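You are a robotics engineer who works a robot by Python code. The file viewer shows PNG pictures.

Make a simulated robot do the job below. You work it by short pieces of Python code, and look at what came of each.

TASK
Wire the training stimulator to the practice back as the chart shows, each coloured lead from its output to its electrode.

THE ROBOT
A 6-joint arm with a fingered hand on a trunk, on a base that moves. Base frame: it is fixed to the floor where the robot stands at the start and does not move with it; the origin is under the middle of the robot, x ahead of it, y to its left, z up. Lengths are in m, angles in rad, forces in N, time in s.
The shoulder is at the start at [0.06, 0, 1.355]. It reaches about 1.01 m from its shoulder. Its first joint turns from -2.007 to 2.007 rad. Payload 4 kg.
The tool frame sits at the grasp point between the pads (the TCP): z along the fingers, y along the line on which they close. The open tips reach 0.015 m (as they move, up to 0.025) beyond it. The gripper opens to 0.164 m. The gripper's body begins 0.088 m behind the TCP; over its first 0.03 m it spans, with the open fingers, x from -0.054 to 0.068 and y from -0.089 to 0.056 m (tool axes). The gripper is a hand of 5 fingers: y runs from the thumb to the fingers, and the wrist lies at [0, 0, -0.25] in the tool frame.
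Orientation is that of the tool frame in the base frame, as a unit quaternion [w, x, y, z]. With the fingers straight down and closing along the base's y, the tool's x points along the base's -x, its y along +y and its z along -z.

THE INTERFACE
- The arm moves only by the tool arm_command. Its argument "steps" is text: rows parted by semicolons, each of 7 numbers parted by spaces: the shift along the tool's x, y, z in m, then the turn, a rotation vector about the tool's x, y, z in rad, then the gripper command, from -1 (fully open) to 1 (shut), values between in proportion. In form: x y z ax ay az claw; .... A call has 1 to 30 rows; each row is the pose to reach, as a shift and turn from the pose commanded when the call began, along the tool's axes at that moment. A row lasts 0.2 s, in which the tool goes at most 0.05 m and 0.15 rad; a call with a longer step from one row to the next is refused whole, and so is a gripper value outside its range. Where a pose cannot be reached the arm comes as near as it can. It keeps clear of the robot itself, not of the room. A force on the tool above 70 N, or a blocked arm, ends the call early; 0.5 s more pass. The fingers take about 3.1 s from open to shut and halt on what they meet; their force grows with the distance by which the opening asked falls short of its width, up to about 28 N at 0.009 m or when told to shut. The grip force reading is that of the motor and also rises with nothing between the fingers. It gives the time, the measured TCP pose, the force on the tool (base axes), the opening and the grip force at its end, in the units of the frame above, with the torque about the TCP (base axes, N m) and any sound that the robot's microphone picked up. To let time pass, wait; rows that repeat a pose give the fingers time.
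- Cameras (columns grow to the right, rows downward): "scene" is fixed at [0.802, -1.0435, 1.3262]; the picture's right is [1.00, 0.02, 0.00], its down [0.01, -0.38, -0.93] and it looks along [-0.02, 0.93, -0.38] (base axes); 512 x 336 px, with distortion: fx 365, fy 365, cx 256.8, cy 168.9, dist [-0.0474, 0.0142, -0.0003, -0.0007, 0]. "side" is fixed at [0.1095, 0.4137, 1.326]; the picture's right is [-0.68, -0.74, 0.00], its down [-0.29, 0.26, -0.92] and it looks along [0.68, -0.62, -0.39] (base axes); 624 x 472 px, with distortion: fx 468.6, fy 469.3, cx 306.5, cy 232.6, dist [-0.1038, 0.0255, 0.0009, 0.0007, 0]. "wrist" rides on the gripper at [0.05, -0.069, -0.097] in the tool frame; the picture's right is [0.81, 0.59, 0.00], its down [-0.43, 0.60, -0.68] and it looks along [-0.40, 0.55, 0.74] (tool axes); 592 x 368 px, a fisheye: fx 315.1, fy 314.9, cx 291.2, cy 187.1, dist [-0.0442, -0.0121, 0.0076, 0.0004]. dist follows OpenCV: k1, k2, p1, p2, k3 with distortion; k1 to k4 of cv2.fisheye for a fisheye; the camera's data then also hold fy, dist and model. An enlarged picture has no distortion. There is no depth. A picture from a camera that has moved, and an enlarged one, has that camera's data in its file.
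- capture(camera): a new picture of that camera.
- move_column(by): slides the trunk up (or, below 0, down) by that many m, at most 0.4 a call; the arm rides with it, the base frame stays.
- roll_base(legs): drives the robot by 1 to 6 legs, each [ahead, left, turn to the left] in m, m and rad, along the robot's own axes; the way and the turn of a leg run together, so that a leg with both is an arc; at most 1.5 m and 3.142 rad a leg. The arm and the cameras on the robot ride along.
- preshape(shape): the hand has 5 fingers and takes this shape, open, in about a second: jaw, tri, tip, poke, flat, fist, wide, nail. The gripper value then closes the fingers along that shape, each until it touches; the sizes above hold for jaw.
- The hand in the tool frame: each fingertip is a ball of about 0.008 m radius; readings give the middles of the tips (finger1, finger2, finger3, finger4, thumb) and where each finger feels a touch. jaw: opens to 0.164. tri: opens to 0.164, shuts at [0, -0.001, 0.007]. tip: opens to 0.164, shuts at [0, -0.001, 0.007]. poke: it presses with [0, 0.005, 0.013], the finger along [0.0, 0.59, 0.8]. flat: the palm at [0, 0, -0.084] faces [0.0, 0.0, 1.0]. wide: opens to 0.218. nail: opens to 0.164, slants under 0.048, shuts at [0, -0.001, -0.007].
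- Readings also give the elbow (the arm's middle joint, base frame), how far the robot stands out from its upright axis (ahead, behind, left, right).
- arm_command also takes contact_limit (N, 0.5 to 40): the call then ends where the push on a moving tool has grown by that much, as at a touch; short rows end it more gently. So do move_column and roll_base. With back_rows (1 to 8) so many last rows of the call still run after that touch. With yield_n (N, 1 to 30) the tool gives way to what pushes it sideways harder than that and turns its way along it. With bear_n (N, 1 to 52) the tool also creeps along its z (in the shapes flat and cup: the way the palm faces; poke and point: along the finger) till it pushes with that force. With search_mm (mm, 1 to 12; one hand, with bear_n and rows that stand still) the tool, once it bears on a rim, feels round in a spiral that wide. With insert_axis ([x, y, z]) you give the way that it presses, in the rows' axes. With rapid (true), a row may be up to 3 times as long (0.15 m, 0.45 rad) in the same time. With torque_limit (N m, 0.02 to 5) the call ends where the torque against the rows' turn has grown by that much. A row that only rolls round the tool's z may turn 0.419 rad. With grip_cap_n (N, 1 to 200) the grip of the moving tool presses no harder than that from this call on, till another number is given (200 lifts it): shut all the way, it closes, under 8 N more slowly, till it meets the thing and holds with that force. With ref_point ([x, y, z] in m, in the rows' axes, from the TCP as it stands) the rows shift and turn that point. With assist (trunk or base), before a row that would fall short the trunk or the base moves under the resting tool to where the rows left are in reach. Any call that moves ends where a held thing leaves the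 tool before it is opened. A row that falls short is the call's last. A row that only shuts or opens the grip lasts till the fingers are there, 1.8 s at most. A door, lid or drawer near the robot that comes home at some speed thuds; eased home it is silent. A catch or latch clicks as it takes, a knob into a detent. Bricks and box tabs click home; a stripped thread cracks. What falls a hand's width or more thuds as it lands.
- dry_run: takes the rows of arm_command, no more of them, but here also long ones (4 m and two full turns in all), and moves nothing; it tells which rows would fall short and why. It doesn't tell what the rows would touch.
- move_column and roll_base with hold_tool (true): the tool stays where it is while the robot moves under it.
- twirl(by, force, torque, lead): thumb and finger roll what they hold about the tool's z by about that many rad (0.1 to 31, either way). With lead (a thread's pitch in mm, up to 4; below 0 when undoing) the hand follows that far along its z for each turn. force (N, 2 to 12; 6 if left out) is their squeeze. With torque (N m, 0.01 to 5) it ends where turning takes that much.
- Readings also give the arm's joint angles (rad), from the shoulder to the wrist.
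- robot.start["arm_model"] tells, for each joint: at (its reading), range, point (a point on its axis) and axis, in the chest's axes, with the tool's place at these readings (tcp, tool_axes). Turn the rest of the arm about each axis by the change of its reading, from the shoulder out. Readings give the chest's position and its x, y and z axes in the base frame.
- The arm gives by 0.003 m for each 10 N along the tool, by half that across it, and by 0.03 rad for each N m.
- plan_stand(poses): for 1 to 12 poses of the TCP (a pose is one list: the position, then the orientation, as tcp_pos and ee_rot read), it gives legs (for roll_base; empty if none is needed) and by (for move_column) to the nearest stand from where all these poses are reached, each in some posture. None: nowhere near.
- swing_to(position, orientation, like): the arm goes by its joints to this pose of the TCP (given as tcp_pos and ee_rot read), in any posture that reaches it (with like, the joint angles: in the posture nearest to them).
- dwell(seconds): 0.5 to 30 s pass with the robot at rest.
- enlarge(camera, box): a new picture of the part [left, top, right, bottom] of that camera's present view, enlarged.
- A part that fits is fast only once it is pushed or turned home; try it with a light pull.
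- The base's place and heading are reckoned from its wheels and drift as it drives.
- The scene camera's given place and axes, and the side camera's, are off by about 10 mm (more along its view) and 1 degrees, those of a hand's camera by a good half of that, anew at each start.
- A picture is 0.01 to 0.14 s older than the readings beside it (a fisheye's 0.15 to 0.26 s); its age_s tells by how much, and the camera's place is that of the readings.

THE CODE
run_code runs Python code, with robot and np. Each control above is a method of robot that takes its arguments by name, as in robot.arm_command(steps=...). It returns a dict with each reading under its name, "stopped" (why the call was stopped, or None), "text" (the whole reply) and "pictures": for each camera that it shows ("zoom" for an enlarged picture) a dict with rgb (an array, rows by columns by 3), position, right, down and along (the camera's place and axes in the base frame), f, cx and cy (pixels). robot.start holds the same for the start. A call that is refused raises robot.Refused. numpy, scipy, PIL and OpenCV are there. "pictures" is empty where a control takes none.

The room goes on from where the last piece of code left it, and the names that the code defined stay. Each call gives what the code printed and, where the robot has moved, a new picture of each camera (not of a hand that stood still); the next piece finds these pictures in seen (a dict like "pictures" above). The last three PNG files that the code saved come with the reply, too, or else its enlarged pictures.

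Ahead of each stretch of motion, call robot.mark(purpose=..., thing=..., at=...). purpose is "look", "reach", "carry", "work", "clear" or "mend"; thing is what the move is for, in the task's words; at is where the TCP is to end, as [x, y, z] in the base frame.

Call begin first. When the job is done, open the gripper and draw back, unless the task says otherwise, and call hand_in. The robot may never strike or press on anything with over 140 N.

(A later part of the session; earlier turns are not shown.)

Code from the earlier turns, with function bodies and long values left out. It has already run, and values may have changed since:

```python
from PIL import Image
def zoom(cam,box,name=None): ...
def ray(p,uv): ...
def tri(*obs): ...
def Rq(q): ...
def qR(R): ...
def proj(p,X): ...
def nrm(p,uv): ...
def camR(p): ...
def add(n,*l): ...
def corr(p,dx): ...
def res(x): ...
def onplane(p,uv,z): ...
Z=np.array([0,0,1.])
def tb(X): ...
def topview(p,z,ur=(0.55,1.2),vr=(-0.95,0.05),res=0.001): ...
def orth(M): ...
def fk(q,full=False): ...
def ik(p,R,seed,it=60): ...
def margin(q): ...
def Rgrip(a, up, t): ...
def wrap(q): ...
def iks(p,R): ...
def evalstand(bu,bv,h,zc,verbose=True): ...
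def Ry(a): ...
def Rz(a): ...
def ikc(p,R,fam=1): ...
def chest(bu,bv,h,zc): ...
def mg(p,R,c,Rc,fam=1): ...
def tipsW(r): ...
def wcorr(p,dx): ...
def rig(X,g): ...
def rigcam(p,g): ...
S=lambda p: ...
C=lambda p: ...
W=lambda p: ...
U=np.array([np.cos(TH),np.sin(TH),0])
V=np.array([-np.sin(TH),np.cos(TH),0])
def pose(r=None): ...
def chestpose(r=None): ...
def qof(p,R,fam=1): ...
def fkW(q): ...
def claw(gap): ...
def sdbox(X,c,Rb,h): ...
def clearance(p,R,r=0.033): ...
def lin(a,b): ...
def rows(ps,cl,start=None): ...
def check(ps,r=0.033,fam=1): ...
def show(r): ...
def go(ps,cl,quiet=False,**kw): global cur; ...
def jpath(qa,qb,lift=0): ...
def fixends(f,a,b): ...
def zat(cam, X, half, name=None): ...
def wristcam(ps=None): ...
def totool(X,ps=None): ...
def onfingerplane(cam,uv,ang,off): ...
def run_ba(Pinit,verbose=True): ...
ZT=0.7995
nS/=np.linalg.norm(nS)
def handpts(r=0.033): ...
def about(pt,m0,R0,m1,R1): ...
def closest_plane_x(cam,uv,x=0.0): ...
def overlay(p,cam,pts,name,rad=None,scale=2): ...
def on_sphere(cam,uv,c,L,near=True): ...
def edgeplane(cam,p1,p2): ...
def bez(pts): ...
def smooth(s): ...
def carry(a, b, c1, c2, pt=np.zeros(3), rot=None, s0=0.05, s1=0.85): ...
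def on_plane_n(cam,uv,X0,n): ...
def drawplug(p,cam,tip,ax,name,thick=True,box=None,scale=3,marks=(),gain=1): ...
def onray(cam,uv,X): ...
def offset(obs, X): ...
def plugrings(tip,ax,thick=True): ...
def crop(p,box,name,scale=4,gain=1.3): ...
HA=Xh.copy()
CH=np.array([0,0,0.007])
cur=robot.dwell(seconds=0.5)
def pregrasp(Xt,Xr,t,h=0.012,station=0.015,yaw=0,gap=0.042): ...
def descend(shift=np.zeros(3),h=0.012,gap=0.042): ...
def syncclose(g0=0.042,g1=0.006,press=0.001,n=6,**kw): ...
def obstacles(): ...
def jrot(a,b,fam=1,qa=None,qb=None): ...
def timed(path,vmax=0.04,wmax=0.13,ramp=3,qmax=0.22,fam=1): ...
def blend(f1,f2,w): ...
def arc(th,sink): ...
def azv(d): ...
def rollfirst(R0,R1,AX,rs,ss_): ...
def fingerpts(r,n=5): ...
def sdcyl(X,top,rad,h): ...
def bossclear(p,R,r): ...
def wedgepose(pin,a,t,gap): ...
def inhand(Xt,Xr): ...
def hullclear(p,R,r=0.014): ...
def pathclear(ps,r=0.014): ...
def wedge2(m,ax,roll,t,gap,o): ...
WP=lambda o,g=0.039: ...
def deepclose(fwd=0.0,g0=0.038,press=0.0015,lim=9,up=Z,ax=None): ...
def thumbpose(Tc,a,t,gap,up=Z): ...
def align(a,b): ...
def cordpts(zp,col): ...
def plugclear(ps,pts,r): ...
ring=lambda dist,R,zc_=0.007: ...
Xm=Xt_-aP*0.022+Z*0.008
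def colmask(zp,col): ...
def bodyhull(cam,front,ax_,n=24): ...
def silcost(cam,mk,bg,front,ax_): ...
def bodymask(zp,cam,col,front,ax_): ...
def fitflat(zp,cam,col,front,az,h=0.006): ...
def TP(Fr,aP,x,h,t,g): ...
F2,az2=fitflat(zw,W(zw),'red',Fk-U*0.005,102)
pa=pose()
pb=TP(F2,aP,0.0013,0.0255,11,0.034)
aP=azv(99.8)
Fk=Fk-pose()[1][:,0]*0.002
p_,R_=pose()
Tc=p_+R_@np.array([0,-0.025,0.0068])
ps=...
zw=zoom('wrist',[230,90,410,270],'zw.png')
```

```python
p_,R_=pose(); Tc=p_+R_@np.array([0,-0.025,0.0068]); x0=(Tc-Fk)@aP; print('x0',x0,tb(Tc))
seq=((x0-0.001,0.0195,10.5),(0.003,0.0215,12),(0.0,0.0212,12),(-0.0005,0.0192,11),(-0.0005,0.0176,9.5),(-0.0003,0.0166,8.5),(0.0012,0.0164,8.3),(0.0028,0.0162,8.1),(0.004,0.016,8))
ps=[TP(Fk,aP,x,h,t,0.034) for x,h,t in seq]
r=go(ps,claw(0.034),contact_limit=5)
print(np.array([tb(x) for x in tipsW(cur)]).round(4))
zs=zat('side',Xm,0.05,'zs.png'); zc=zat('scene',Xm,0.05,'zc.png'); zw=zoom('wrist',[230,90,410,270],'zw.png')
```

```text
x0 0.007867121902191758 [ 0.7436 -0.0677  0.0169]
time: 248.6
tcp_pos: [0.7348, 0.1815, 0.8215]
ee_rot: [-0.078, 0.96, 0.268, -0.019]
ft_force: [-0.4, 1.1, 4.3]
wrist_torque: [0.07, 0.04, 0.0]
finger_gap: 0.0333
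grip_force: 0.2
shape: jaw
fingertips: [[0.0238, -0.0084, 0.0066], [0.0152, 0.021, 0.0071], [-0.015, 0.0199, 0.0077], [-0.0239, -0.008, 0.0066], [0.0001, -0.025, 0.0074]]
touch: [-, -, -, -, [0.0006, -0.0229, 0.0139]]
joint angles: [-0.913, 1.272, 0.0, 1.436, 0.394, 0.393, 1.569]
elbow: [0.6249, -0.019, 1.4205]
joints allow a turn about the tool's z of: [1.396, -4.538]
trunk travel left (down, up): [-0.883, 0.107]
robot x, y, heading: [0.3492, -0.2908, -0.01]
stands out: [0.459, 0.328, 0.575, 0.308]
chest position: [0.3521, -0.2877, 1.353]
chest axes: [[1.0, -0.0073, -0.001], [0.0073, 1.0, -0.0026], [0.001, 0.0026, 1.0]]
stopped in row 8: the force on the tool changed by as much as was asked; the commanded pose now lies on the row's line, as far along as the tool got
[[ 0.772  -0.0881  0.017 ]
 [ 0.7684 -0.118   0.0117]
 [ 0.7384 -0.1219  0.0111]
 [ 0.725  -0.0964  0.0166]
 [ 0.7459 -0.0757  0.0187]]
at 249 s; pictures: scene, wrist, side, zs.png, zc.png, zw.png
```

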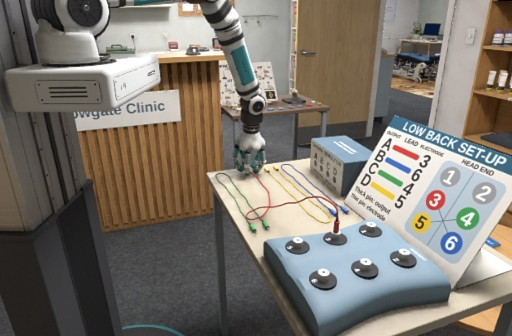

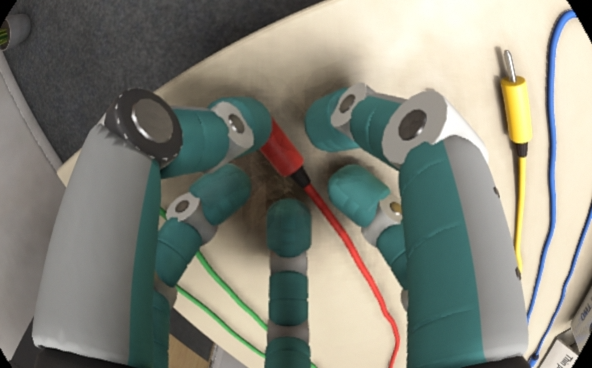

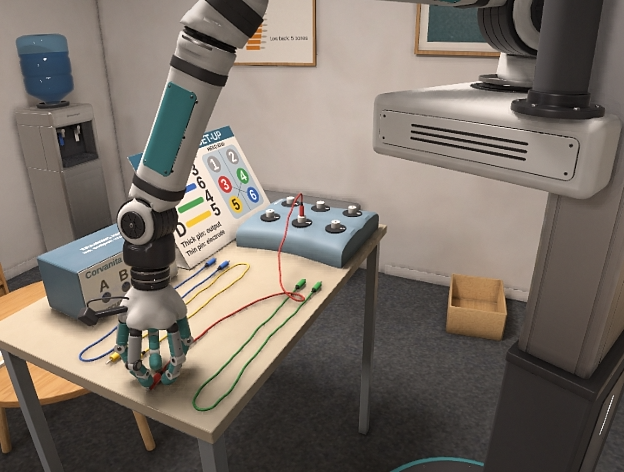

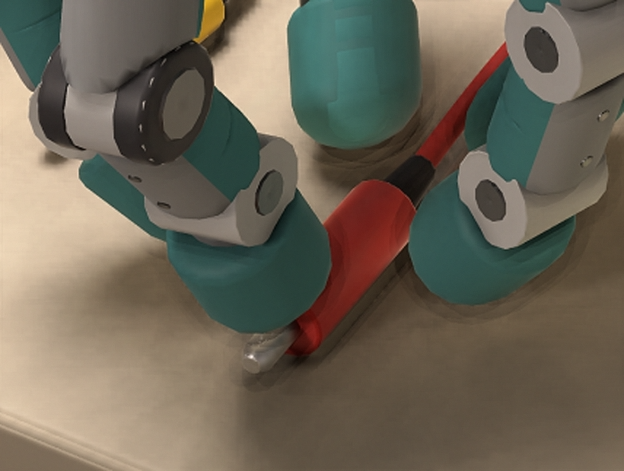

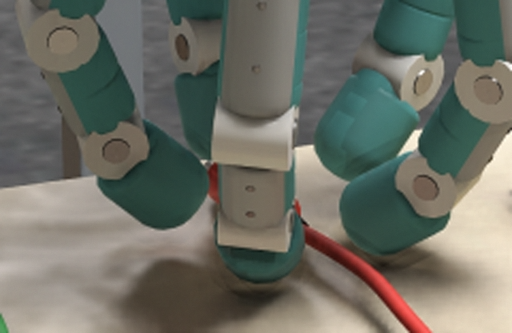

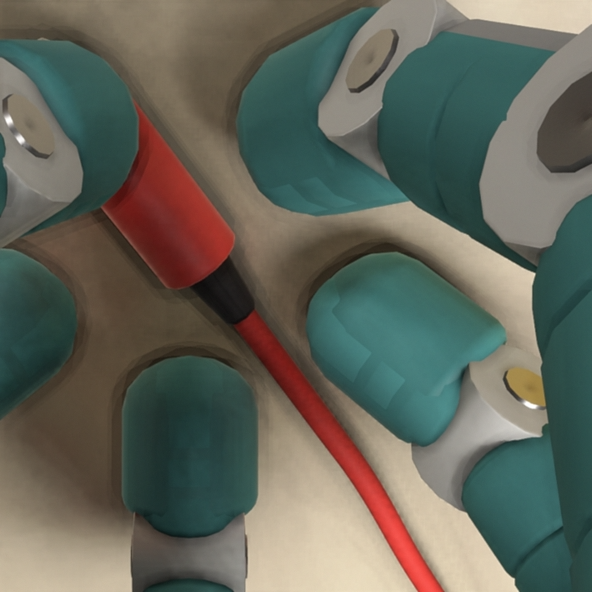

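```python
p_,R_=pose()
ps=[(p_+aP*x-Z*z,R_) for x,z in ((0.001,0),(0.0025,0.0001),(0.004,0.0003),(0.0052,0.0006),(0.006,0.0009))]
r=go(ps,claw(0.034))
print(np.array([tb(x) for x in tipsW(cur)]).round(4))
zs=zat('side',Xm,0.05,'zs.png'); zc=zat('scene',Xm,0.05,'zc.png'); zw=zoom('wrist',[230,90,410,270],'zw.png')
```

```text
time: 249.8
tcp_pos: [0.7319, 0.1863, 0.8192]
ee_rot: [-0.074, 0.96, 0.268, -0.02]
ft_force: [-0.1, -0.3, 4.1]
wrist_torque: [0.09, 0.07, 0.01]
finger_gap: 0.0345
grip_force: 0.0
shape: jaw
fingertips: [[0.0238, -0.0084, 0.0066], [0.0152, 0.021, 0.0071], [-0.015, 0.0199, 0.0077], [-0.0239, -0.008, 0.0066], [-0.0001, -0.0261, 0.0076]]
touch: [-, -, -, -, [0.0, -0.0229, 0.0126]]
joint angles: [-0.925, 1.283, 0.0, 1.417, 0.374, 0.403, 1.602]
elbow: [0.6212, -0.0154, 1.4223]
joints allow a turn about the tool's z of: [1.396, -4.538]
trunk travel left (down, up): [-0.883, 0.107]
robot x, y, heading: [0.3492, -0.2908, -0.01]
stands out: [0.456, 0.328, 0.581, 0.308]
chest position: [0.3521, -0.2875, 1.353]
chest axes: [[1.0, -0.0072, -0.001], [0.0072, 1.0, -0.0027], [0.001, 0.0027, 1.0]]
[[ 0.7711 -0.0826  0.0145]
 [ 0.7674 -0.1126  0.0095]
 [ 0.7375 -0.1165  0.009 ]
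 [ 0.7241 -0.0909  0.0144]
 [ 0.7445 -0.0692  0.0162]]
at 250 s; pictures: scene, wrist, side, zs.png, zc.png, zw.png
```

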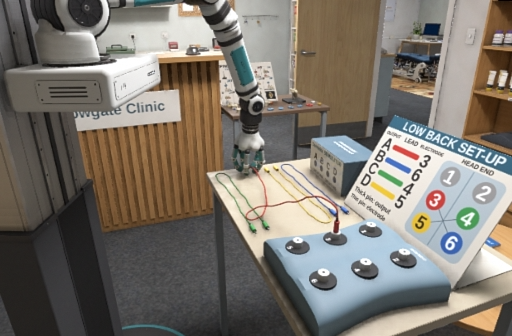

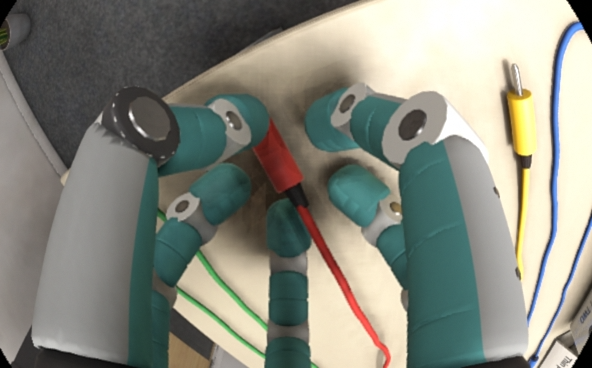

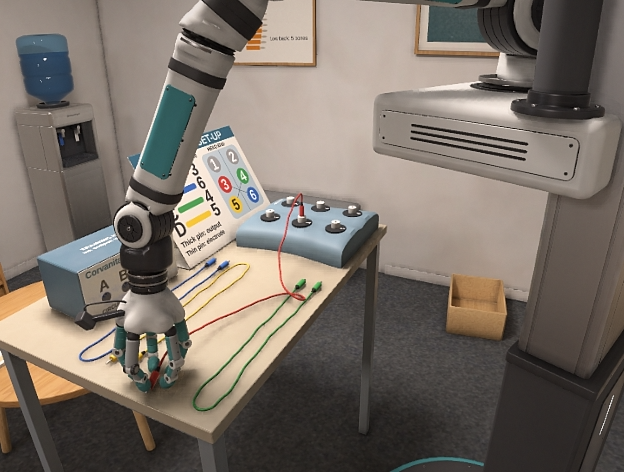

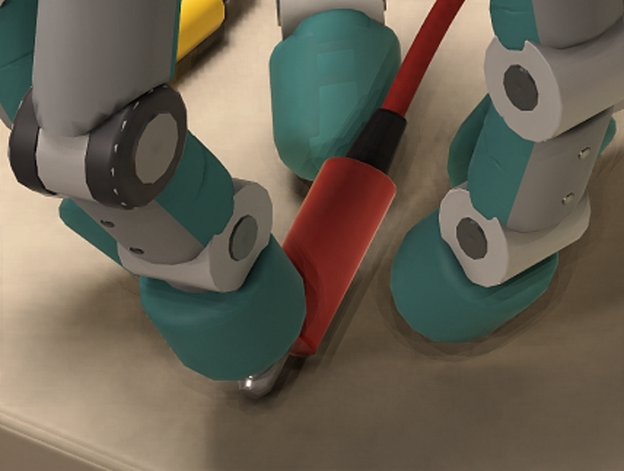

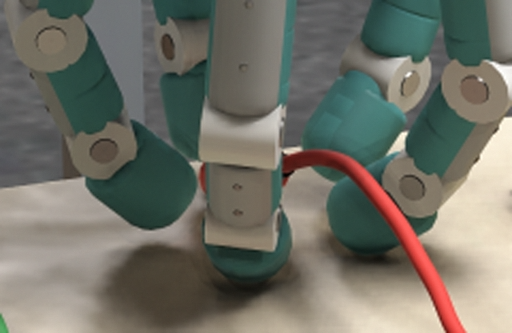

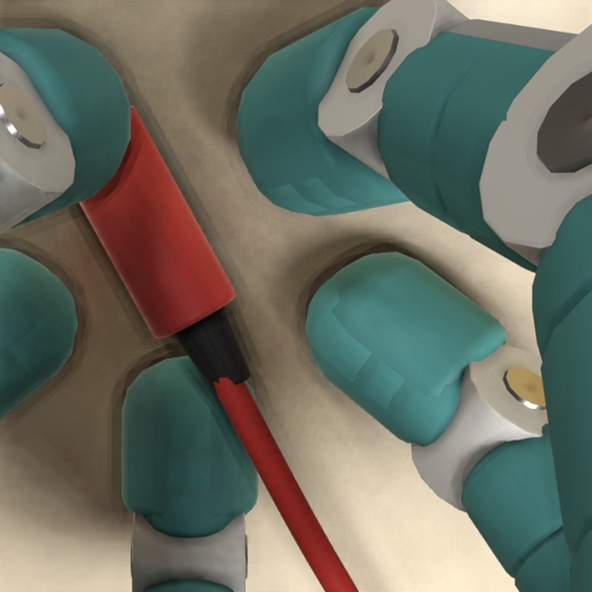

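```python
Xr_,e=tri((S(zs),(393,113)),(W(zw),(231,379))); print('relief end',tb(Xr_),np.round(e,4))
print(tb(tri((S(zs),(393,113)),(C(zc),(286,163)))[0]))
Xt_=onplane(S(zs),(248,390),ZT+0.002); print(tb(Xt_))
inhand(Xt_,tri((S(zs),(393,113)),(C(zc),(286,163)))[0])
p_,R_=pose(); Tc=p_+R_@np.array([0,-0.025,0.0068]); hT=tb(Tc)[2]; print(hT)
def tfor(hT,g,h23=0.0092): return np.degrees(np.arcsin((hT-h23)/(1.809*(0.008+g/2))))
gs=(0.032,0.029,0.026,0.023,0.020)
ps=[thumbpose(Tc,aP,tfor(hT,g),g) for g in gs]
r=go(ps+[ps[-1]],[claw(g) for g in gs]+[claw(0.020)],grip_cap_n=5,contact_limit=6.0)
print(np.array([tb(x) for x in tipsW(cur)]).round(4))
zs=zat('side',Xm,0.05,'zs.png'); zc=zat('scene',Xm,0.05,'zc.png'); zw=zoom('wrist',[230,90,410,270],'zw.png')
```

```text
relief end [ 0.7493 -0.1076  0.0205] [0.0017 0.0017]
[ 0.7486 -0.1085  0.022 ]
[ 0.7433 -0.0665  0.002 ]
len 0.0468 TIP [-0.0009 -0.0267  0.022 ] AX [ 0.037 -0.827  0.56 ] t 34.1
f1 from tip 22.9  lateral 25.5  above 2.5  dist 25.7
f2 from tip 47.3  lateral 17.8  above -14.4  dist 22.9
f3 from tip 47.1  lateral -12.4  above -14.3  dist 18.9
f4 from tip 25.0  lateral -22.1  above 2.3  dist 22.2
th from tip 8.6  lateral 1.1  above 11.6  dist 11.7
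0.01680264545181631
time: 251.5
tcp_pos: [0.7266, 0.1924, 0.8183]
ee_rot: [-0.111, 0.956, 0.271, -0.03]
ft_force: [-1.4, -0.7, 1.3]
wrist_torque: [0.02, 0.02, 0.0]
finger_gap: 0.0282
grip_force: 4.5
shape: jaw
fingertips: [[0.0145, -0.0056, 0.0044], [0.0117, 0.0143, 0.0046], [-0.0109, 0.0148, 0.004], [-0.0153, -0.0054, 0.0042], [-0.0002, -0.019, 0.0055]]
touch: [-, [0.0058, 0.0114, 0.0047], [-0.0054, 0.0095, 0.0049], -, [-0.0005, -0.0171, 0.0099]]
joint angles: [-0.904, 1.29, 0.0, 1.424, 0.578, 0.407, 1.384]
elbow: [0.6328, -0.02, 1.4153]
joints allow a turn about the tool's z of: [1.571, -4.363]
trunk travel left (down, up): [-0.883, 0.107]
robot x, y, heading: [0.3492, -0.2908, -0.01]
stands out: [0.459, 0.328, 0.579, 0.308]
chest position: [0.3523, -0.2875, 1.353]
chest axes: [[1.0, -0.0073, -0.0011], [0.0073, 1.0, -0.0027], [0.0012, 0.0027, 1.0]]
[[ 0.7596 -0.0792  0.0158]
 [ 0.7603 -0.0987  0.0111]
 [ 0.7381 -0.1033  0.0115]
 [ 0.7303 -0.0847  0.0159]
 [ 0.7428 -0.0687  0.0178]]
at 252 s; pictures: scene, wrist, side, zs.png, zc.png, zw.png
```

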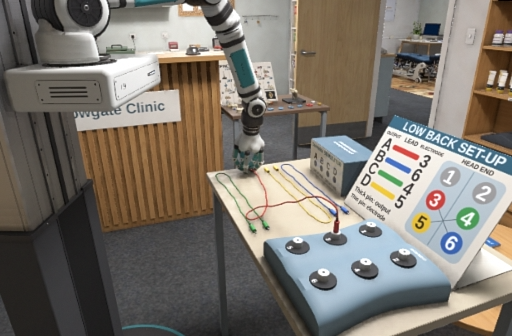

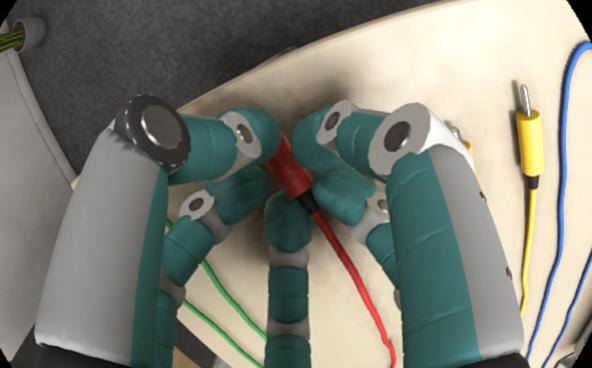

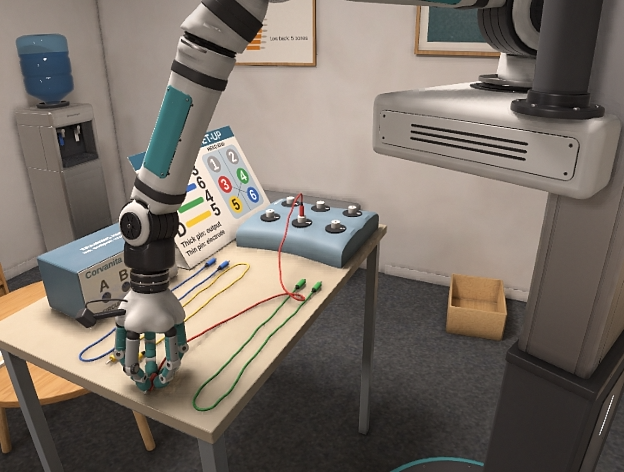

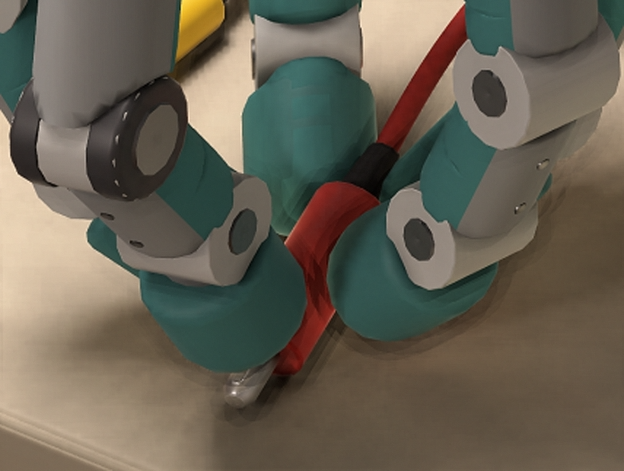

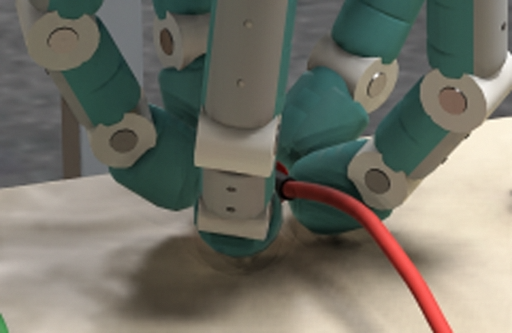

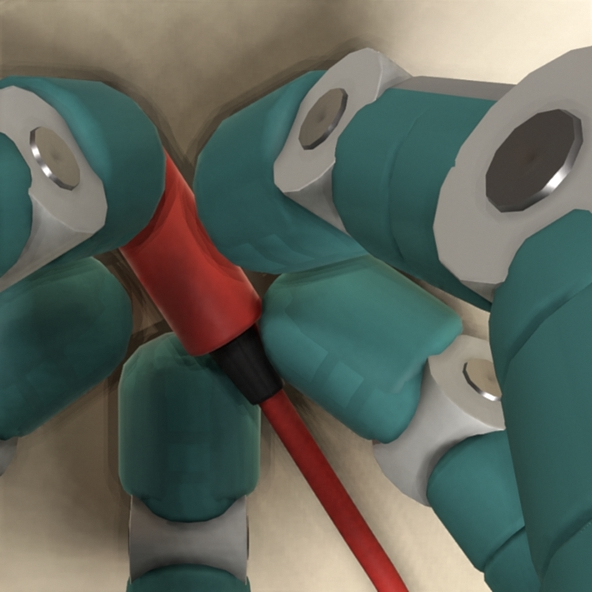

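```python
p,R=pose()
Xc=p+R@np.array([0,-0.005,0.008])
zs=zat('side',Xc,0.05,'zs.png'); zc=zat('scene',Xc,0.06,'zc.png'); zw=zoom('wrist',[230,90,410,270],'zw.png')
print(tb(p), [tb(x).round(4) for x in tipsW(cur)])
```

```text
[ 0.7465 -0.0881  0.0188] [array([ 0.7596, -0.0792,  0.0158]), array([ 0.7603, -0.0987,  0.0111]), array([ 0.7381, -0.1033,  0.0115]), array([ 0.7303, -0.0847,  0.0159]), array([ 0.7428, -0.0687,  0.0178])]
at 252 s; pictures: zs.png, zc.png, zw.png
```

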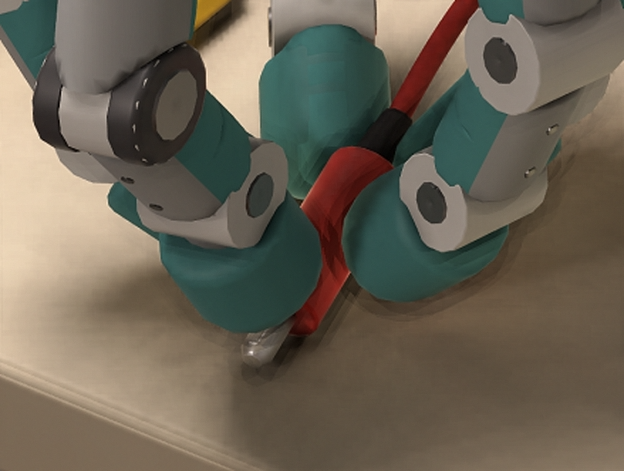

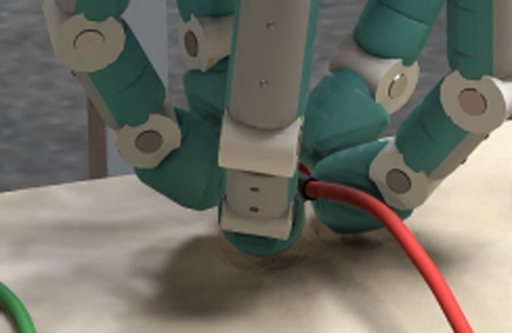

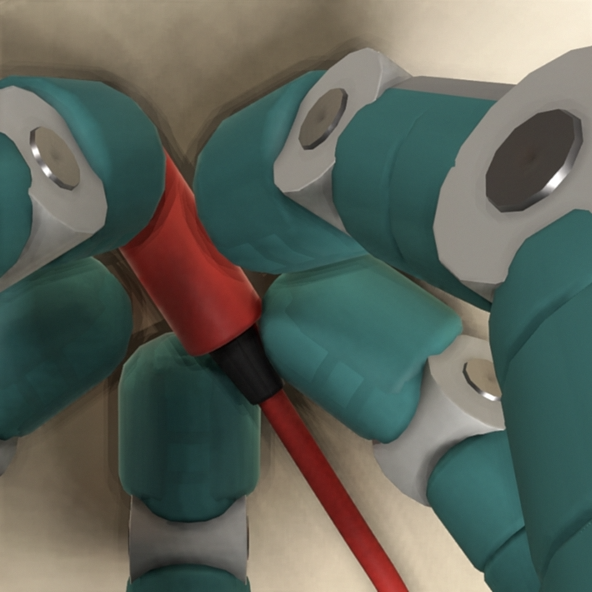

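```python
Xr,res=tri((S(zs),(401,116)),(W(zw),(268,393)),(C(zc),(308,187))); print(tb(Xr).round(4),res)
Xr2,res=tri((S(zs),(401,116)),(C(zc),(308,187))); print(tb(Xr2).round(4),res)
for near in (True,False):
    Xt=on_sphere(S(zs),(251,357),Xr,0.0465,near); print(near,tb(Xt).round(4))
Xt=on_sphere(S(zs),(251,357),Xr,0.0465,True)
T_,A_=inhand(Xt,Xr)
ax=(Xt-Xr)/np.linalg.norm(Xt-Xr); print('tilt',np.degrees(np.arcsin(-ax[2])))
drawplug(zs,S(zs),Xt,ax,'a.png',scale=1.5,marks=tipsW(cur))
drawplug(zw,W(zw),Xt,ax,'b.png',scale=1.5,marks=tipsW(cur))
```

```text
[ 0.7499 -0.1062  0.0146] [0.0010674323852687604, 0.0012695611380501904, 0.0007547459148839652]
[ 0.7492 -0.1068  0.0153] [0.0003187671053243281, 0.0003187671053242469]
True [ 0.7408 -0.0615  0.0057]
False [ 0.7667 -0.083  -0.022 ]
len 0.0465 TIP [-0.001  -0.0235  0.0189] AX [-0.027 -0.912  0.41 ] t 24.2
f1 from tip 22.7  lateral 14.9  above 5.9  dist 16.0
f2 from tip 40.7  lateral 11.6  above -2.4  dist 11.9
f3 from tip 40.8  lateral -11.0  above -2.1  dist 11.2
f4 from tip 22.1  lateral -14.9  above 6.0  dist 16.1
th from tip 9.6  lateral 0.5  above 10.4  dist 10.4
tilt 11.01893277085721
at 252 s; pictures: a.png, b.png
```

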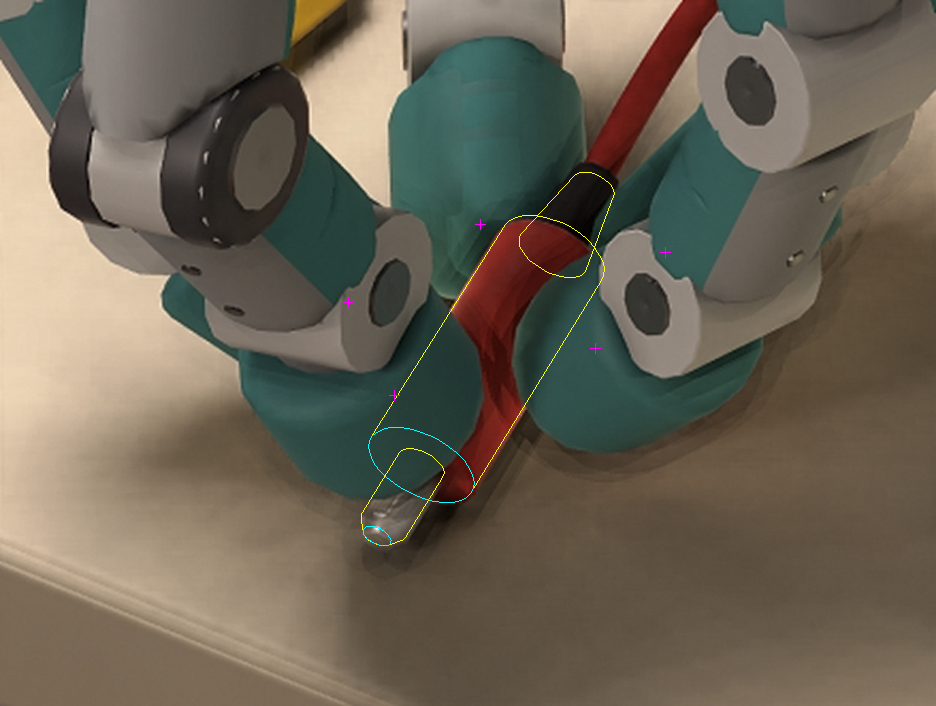

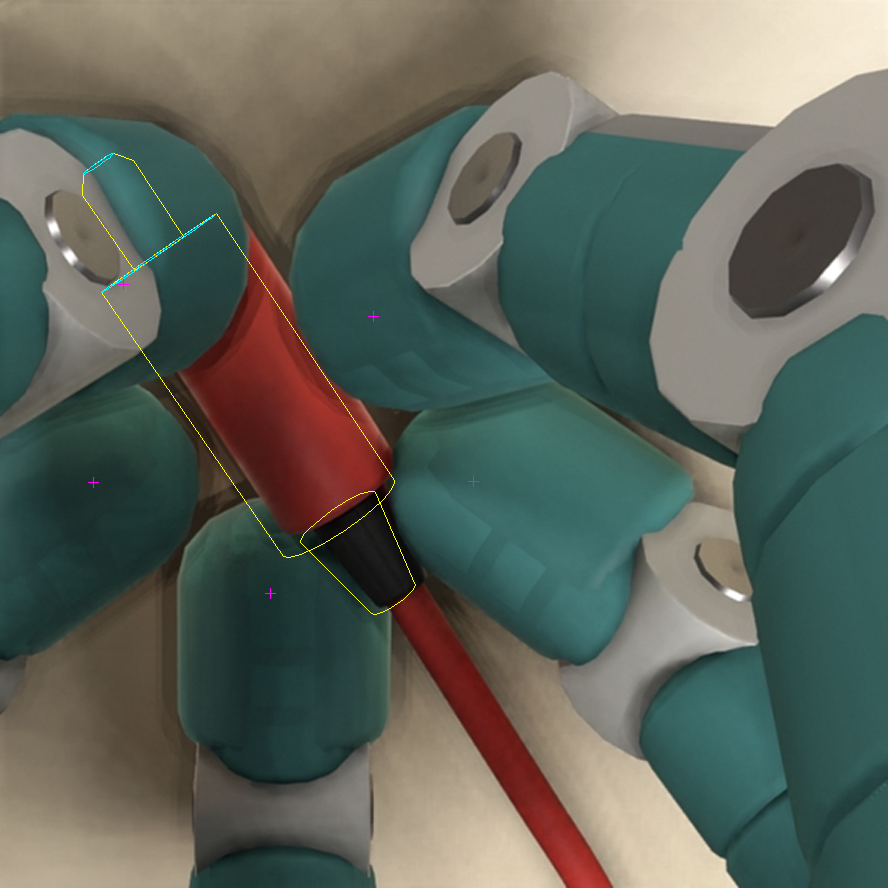

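```python
import linecache
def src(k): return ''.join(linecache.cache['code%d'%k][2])
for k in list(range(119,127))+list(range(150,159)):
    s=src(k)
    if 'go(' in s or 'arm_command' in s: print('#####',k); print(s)
```

```text
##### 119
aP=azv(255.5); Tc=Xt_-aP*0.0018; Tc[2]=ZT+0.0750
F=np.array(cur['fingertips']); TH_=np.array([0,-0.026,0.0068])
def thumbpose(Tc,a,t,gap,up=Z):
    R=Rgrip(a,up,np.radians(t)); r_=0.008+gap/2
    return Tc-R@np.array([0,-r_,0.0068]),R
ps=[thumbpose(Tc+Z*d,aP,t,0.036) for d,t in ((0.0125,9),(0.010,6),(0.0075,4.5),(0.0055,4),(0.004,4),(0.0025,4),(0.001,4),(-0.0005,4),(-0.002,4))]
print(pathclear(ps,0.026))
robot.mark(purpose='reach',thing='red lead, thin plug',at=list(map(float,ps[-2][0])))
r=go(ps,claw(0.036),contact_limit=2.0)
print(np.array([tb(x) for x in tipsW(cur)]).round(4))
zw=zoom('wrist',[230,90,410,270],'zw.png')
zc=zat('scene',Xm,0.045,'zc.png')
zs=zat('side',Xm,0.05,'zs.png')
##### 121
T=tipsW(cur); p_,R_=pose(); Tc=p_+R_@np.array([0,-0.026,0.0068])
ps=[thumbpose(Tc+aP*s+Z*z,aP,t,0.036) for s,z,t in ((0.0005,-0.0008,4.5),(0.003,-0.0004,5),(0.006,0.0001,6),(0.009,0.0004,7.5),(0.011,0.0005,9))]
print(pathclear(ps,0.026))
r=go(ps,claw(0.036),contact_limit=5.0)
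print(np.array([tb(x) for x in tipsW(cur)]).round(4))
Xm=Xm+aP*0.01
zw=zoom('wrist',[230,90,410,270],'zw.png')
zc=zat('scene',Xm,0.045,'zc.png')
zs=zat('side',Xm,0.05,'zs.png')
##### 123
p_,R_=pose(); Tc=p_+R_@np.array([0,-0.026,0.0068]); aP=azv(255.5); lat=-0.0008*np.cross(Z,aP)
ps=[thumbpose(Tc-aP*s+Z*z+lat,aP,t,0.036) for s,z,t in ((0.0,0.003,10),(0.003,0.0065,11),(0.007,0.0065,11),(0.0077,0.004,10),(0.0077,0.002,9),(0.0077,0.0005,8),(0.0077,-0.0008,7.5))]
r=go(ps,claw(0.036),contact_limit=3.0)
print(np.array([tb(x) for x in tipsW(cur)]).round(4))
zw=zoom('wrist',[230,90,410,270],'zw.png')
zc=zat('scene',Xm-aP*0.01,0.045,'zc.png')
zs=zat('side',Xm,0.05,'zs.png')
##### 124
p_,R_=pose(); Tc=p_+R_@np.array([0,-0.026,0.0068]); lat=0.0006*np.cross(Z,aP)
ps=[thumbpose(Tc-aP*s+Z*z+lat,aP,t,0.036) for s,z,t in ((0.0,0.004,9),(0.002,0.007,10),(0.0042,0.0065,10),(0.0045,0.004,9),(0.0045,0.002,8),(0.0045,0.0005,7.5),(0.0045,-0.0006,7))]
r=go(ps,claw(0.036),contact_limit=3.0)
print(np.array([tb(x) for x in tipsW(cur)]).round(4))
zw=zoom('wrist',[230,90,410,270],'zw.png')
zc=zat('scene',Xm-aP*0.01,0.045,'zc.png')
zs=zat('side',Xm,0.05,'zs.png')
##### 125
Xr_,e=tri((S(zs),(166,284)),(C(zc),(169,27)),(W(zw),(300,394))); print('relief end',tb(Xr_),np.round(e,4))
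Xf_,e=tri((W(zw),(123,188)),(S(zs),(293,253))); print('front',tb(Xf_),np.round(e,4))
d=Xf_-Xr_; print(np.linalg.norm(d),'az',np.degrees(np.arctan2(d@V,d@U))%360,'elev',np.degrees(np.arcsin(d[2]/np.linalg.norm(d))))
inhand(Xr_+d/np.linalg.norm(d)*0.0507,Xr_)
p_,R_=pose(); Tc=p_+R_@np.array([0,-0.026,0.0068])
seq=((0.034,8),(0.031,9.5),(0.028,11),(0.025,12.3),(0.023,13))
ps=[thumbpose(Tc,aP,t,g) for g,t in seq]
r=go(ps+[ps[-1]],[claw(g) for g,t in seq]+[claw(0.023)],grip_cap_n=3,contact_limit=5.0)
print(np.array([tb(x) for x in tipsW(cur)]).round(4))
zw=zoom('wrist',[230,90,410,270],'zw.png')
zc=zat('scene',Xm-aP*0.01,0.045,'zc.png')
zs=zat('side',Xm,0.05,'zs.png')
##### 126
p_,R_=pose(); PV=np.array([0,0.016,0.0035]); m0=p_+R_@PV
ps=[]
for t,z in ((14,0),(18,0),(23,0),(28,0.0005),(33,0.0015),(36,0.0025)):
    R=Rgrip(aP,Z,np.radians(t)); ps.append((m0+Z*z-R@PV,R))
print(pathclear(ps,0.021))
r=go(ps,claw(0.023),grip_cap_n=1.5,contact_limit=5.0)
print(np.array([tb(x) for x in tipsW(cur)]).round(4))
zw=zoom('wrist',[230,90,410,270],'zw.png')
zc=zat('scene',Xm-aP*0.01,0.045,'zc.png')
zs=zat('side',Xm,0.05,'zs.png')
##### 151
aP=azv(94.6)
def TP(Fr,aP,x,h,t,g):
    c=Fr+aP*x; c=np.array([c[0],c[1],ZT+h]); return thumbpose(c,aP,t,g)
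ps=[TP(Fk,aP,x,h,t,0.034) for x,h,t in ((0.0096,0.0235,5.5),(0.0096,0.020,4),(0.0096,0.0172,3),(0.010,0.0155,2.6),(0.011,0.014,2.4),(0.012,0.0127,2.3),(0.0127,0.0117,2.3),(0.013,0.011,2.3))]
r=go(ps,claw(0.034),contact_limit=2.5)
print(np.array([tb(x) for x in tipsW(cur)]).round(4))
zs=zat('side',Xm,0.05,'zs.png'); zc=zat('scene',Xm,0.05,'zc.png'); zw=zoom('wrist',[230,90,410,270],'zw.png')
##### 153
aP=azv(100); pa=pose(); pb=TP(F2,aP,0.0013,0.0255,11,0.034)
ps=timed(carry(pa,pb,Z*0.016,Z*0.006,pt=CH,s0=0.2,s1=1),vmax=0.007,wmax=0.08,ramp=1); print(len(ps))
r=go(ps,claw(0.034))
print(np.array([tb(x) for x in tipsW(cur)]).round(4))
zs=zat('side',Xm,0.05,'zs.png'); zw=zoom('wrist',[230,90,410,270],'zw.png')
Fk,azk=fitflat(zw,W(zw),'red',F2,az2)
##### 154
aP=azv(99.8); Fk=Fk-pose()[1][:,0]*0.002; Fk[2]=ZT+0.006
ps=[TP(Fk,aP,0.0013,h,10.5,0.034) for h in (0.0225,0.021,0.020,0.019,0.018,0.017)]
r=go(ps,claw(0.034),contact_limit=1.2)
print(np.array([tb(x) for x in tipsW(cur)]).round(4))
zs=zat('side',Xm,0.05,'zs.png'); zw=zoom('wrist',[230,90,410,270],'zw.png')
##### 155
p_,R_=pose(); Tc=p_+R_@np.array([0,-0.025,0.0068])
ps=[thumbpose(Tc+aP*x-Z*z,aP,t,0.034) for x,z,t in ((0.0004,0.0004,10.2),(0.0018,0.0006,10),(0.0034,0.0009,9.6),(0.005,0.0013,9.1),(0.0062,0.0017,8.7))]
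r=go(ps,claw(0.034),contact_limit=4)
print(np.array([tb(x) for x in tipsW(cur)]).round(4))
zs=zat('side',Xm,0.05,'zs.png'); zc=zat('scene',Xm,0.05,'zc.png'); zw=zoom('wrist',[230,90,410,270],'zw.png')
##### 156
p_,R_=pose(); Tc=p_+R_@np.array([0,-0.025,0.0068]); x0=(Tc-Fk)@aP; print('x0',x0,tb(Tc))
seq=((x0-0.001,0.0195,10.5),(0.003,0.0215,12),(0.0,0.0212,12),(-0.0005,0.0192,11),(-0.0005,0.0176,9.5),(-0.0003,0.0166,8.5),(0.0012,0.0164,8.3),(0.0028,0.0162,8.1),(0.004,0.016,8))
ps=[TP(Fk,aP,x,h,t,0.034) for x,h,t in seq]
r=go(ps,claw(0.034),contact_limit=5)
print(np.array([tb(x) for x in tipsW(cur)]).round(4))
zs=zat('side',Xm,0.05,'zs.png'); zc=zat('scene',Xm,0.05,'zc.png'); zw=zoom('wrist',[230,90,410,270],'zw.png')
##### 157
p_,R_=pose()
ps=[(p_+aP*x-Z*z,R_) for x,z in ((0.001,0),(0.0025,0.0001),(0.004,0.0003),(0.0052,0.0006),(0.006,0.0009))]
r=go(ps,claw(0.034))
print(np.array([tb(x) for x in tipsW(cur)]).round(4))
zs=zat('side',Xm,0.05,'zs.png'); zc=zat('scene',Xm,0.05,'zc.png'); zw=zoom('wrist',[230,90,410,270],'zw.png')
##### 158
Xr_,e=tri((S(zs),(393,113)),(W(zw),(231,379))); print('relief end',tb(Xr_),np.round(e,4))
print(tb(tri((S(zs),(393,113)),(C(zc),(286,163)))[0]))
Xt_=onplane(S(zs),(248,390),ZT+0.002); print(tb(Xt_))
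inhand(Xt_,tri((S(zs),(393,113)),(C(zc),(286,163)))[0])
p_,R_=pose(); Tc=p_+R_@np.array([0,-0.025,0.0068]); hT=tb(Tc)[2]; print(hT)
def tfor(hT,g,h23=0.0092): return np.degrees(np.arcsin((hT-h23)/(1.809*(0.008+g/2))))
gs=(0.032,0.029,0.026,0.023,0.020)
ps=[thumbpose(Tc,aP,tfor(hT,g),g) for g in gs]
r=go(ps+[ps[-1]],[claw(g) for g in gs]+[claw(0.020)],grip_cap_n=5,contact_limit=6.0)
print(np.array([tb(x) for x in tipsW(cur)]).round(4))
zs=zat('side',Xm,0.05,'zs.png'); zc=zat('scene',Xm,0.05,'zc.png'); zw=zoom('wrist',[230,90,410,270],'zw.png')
at 252 s; pictures: none, as the robot has not moved
```

```python
za=zat('side',HA,0.05,'zs2.png'); zb=zat('scene',HA,0.09,'zc2.png')
ob=obstacles(); print(ob['stim'], (HA-ob['stim'][0])@ob['stim'][1], nS)
Image.fromarray(robot.capture(camera='side')['pictures']['side']['rgb']).resize((1248,944)).save('side.png')
```

```text
(array([1.0639, 0.1137, 0.8609]), array([[ 0.9575, -0.2885,  0.    ],
       [ 0.2885,  0.9575,  0.    ],
       [-0.    ,  0.    ,  1.    ]]), array([0.068, 0.121, 0.06 ])) [-0.0694  0.0752 -0.0088] [ 0.9575  0.2885 -0.    ]
at 252 s; pictures: zs2.png, zc2.png, side.png
```

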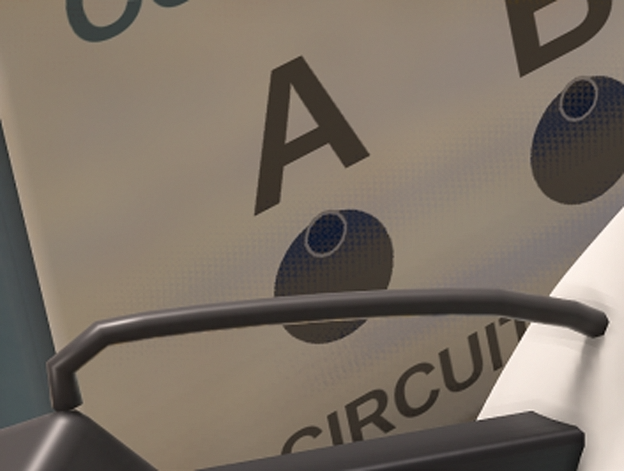

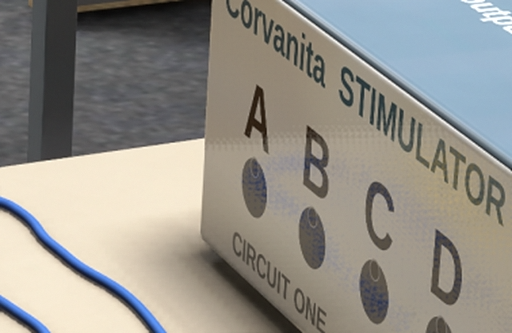

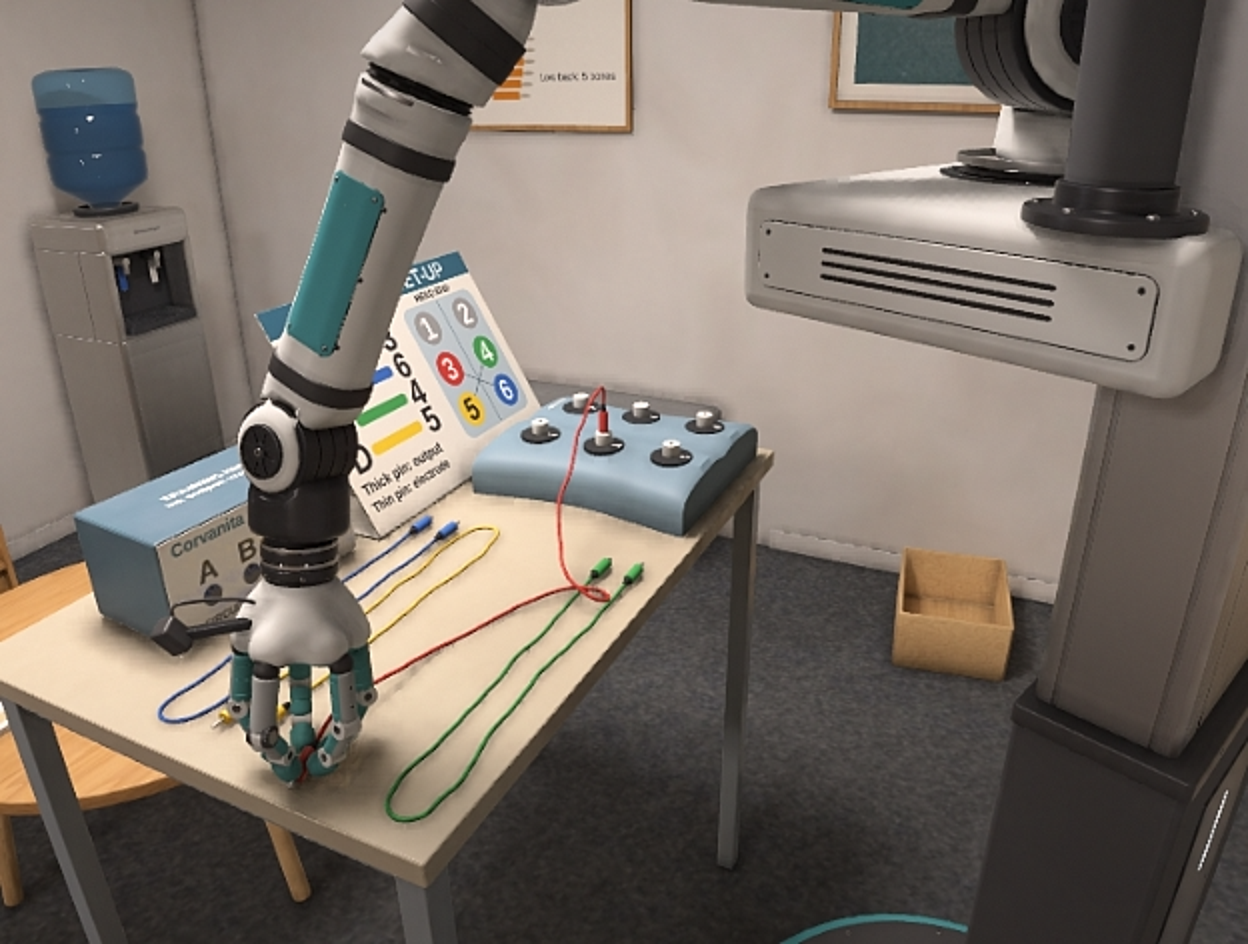

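```python
T=tipsW(cur); Tc=T[4].copy(); Tc[2]=ZT
def TQ(x,h,g,h23=0.0090,lat=0.0):
    c=Tc+aP*x+Z*h+np.cross(Z,aP)*lat; return thumbpose(c,aP,tfor(h,g,h23),g)
seq=((0.0008,0.0166,0.023),(0.002,0.0164,0.026),(0.0034,0.0162,0.028),(0.0046,0.016,0.028),(0.0054,0.0158,0.028))
ps=[TQ(*s) for s in seq]
robot.mark(purpose='reach',thing='red lead, thick plug',at=list(map(float,ps[-1][0])))
r=go(ps,[claw(s[2]) for s in seq],grip_cap_n=1,contact_limit=6.0)
print(np.array([tb(x) for x in tipsW(cur)]).round(4))
Xm=Xc.copy()
zs=zat('side',Xm,0.05,'zs.png'); zc=zat('scene',Xm,0.05,'zc.png'); zw=zoom('wrist',[230,90,410,270],'zw.png')
```

```text
time: 253.0
tcp_pos: [0.7254, 0.194, 0.8193]
ee_rot: [-0.085, 0.959, 0.269, -0.022]
ft_force: [-0.9, 0.9, 4.3]
wrist_torque: [0.02, 0.05, 0.0]
finger_gap: 0.0271
grip_force: 0.1
shape: jaw
fingertips: [[0.0206, -0.0066, 0.0077], [0.0128, 0.0179, 0.0067], [-0.0132, 0.0181, 0.0059], [-0.0215, -0.0068, 0.0068], [-0.0006, -0.0209, 0.0072]]
touch: [-, [0.0086, 0.0193, 0.0158], [-0.0075, 0.019, 0.0158], -, [0.0001, -0.0188, 0.0108]]
joint angles: [-0.932, 1.288, 0.0, 1.41, 0.428, 0.405, 1.557]
elbow: [0.6189, -0.0128, 1.4153]
joints allow a turn about the tool's z of: [1.396, -4.538]
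trunk travel left (down, up): [-0.883, 0.107]
robot x, y, heading: [0.3492, -0.2908, -0.01]
stands out: [0.453, 0.328, 0.586, 0.308]
chest position: [0.352, -0.2877, 1.353]
chest axes: [[1.0, -0.0073, -0.001], [0.0073, 1.0, -0.0026], [0.001, 0.0026, 1.0]]
[[ 0.7649 -0.075   0.0134]
 [ 0.7614 -0.1002  0.0101]
 [ 0.7358 -0.105   0.0108]
 [ 0.7234 -0.0821  0.0142]
 [ 0.7417 -0.0648  0.0164]]
at 253 s; pictures: scene, wrist, side, zs.png, zc.png, zw.png
```

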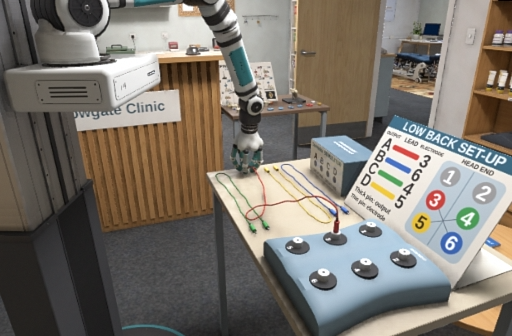

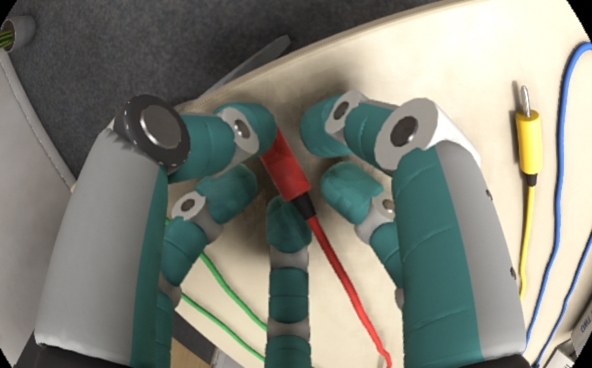

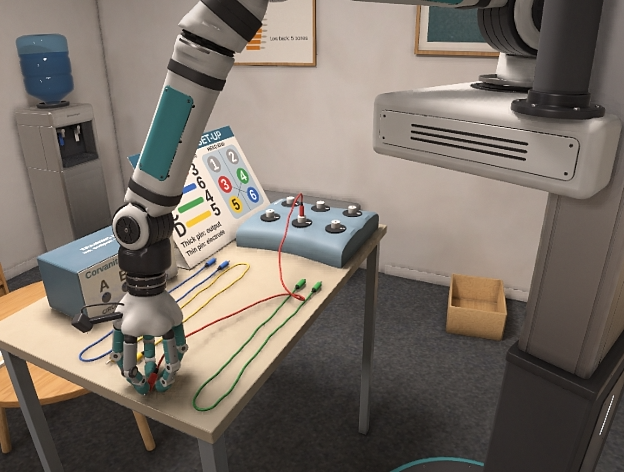

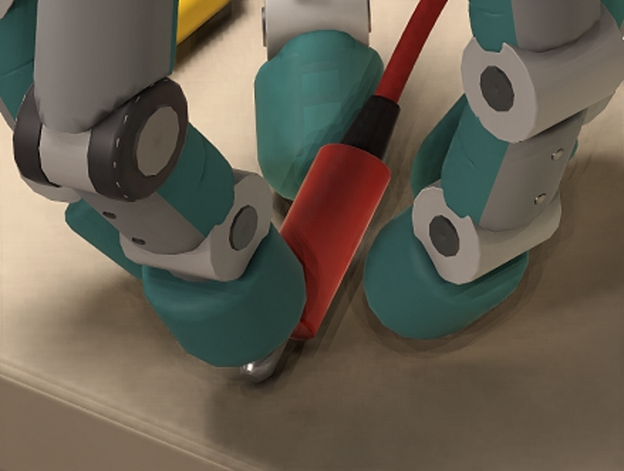

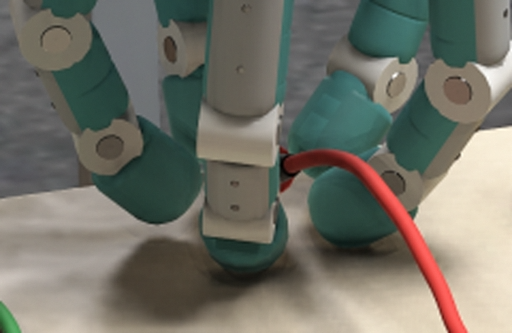

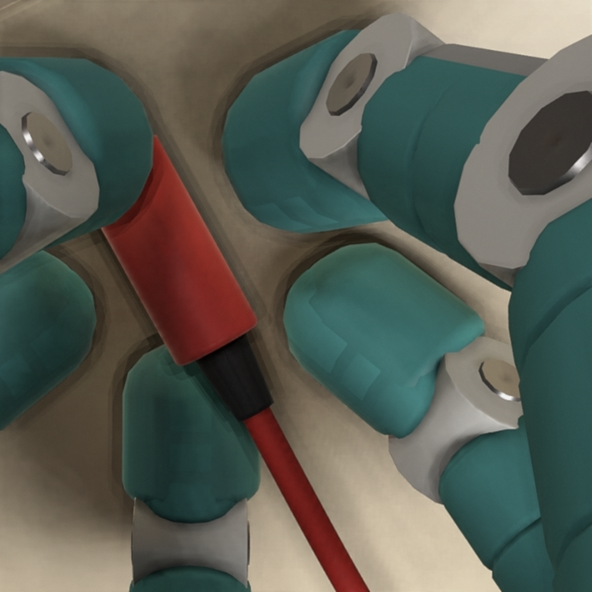

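```python
Xr,res=tri((S(zs),(386,103)),(W(zw),(254,409)),(C(zc),(288,163))); print(tb(Xr).round(4),res)
Xr2,res=tri((S(zs),(386,103)),(C(zc),(288,163))); print(tb(Xr2).round(4),res)
Xt=on_sphere(S(zs),(250,372),Xr2,0.0465,True); print(tb(Xt).round(4))
Xt2=onplane(S(zs),(250,372),ZT+0.002); print(tb(Xt2).round(4),np.linalg.norm(Xt2-Xr2))
T_,A_=inhand(Xt,Xr2)
ax=(Xt-Xr2)/np.linalg.norm(Xt-Xr2); print('tilt',np.degrees(np.arcsin(-ax[2])),'az',np.degrees(np.arctan2(ax@V,ax@U)))
drawplug(zs,S(zs),Xt,ax,'a.png',scale=1.5,marks=tipsW(cur))
drawplug(zw,W(zw),Xt,ax,'b.png',scale=1.5,marks=tipsW(cur))
```

```text
[ 0.7481 -0.102   0.0213] [0.000937880866985945, 0.0011397949312973023, 0.0006025175814281229]
[ 0.7475 -0.1025  0.022 ] [0.0001128784401426012, 0.0001128784401426239]
[ 0.7401 -0.0603  0.004 ]
[ 0.742  -0.0618  0.002 ] 0.04567314814788606
len 0.0465 TIP [-0.0014 -0.0234  0.0202] AX [-0.003 -0.84   0.542] t 32.8
f1 from tip 20.9  lateral 21.9  above 1.4  dist 22.0
f2 from tip 42.0  lateral 14.1  above -11.0  dist 17.9
f3 from tip 42.6  lateral -11.9  above -10.5  dist 15.9
f4 from tip 21.1  lateral -20.2  above 2.3  dist 20.3
th from tip 9.1  lateral 0.8  above 9.6  dist 9.6
tilt 22.7432334873352 az 99.85701306496357
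at 253 s; pictures: a.png, b.png
```

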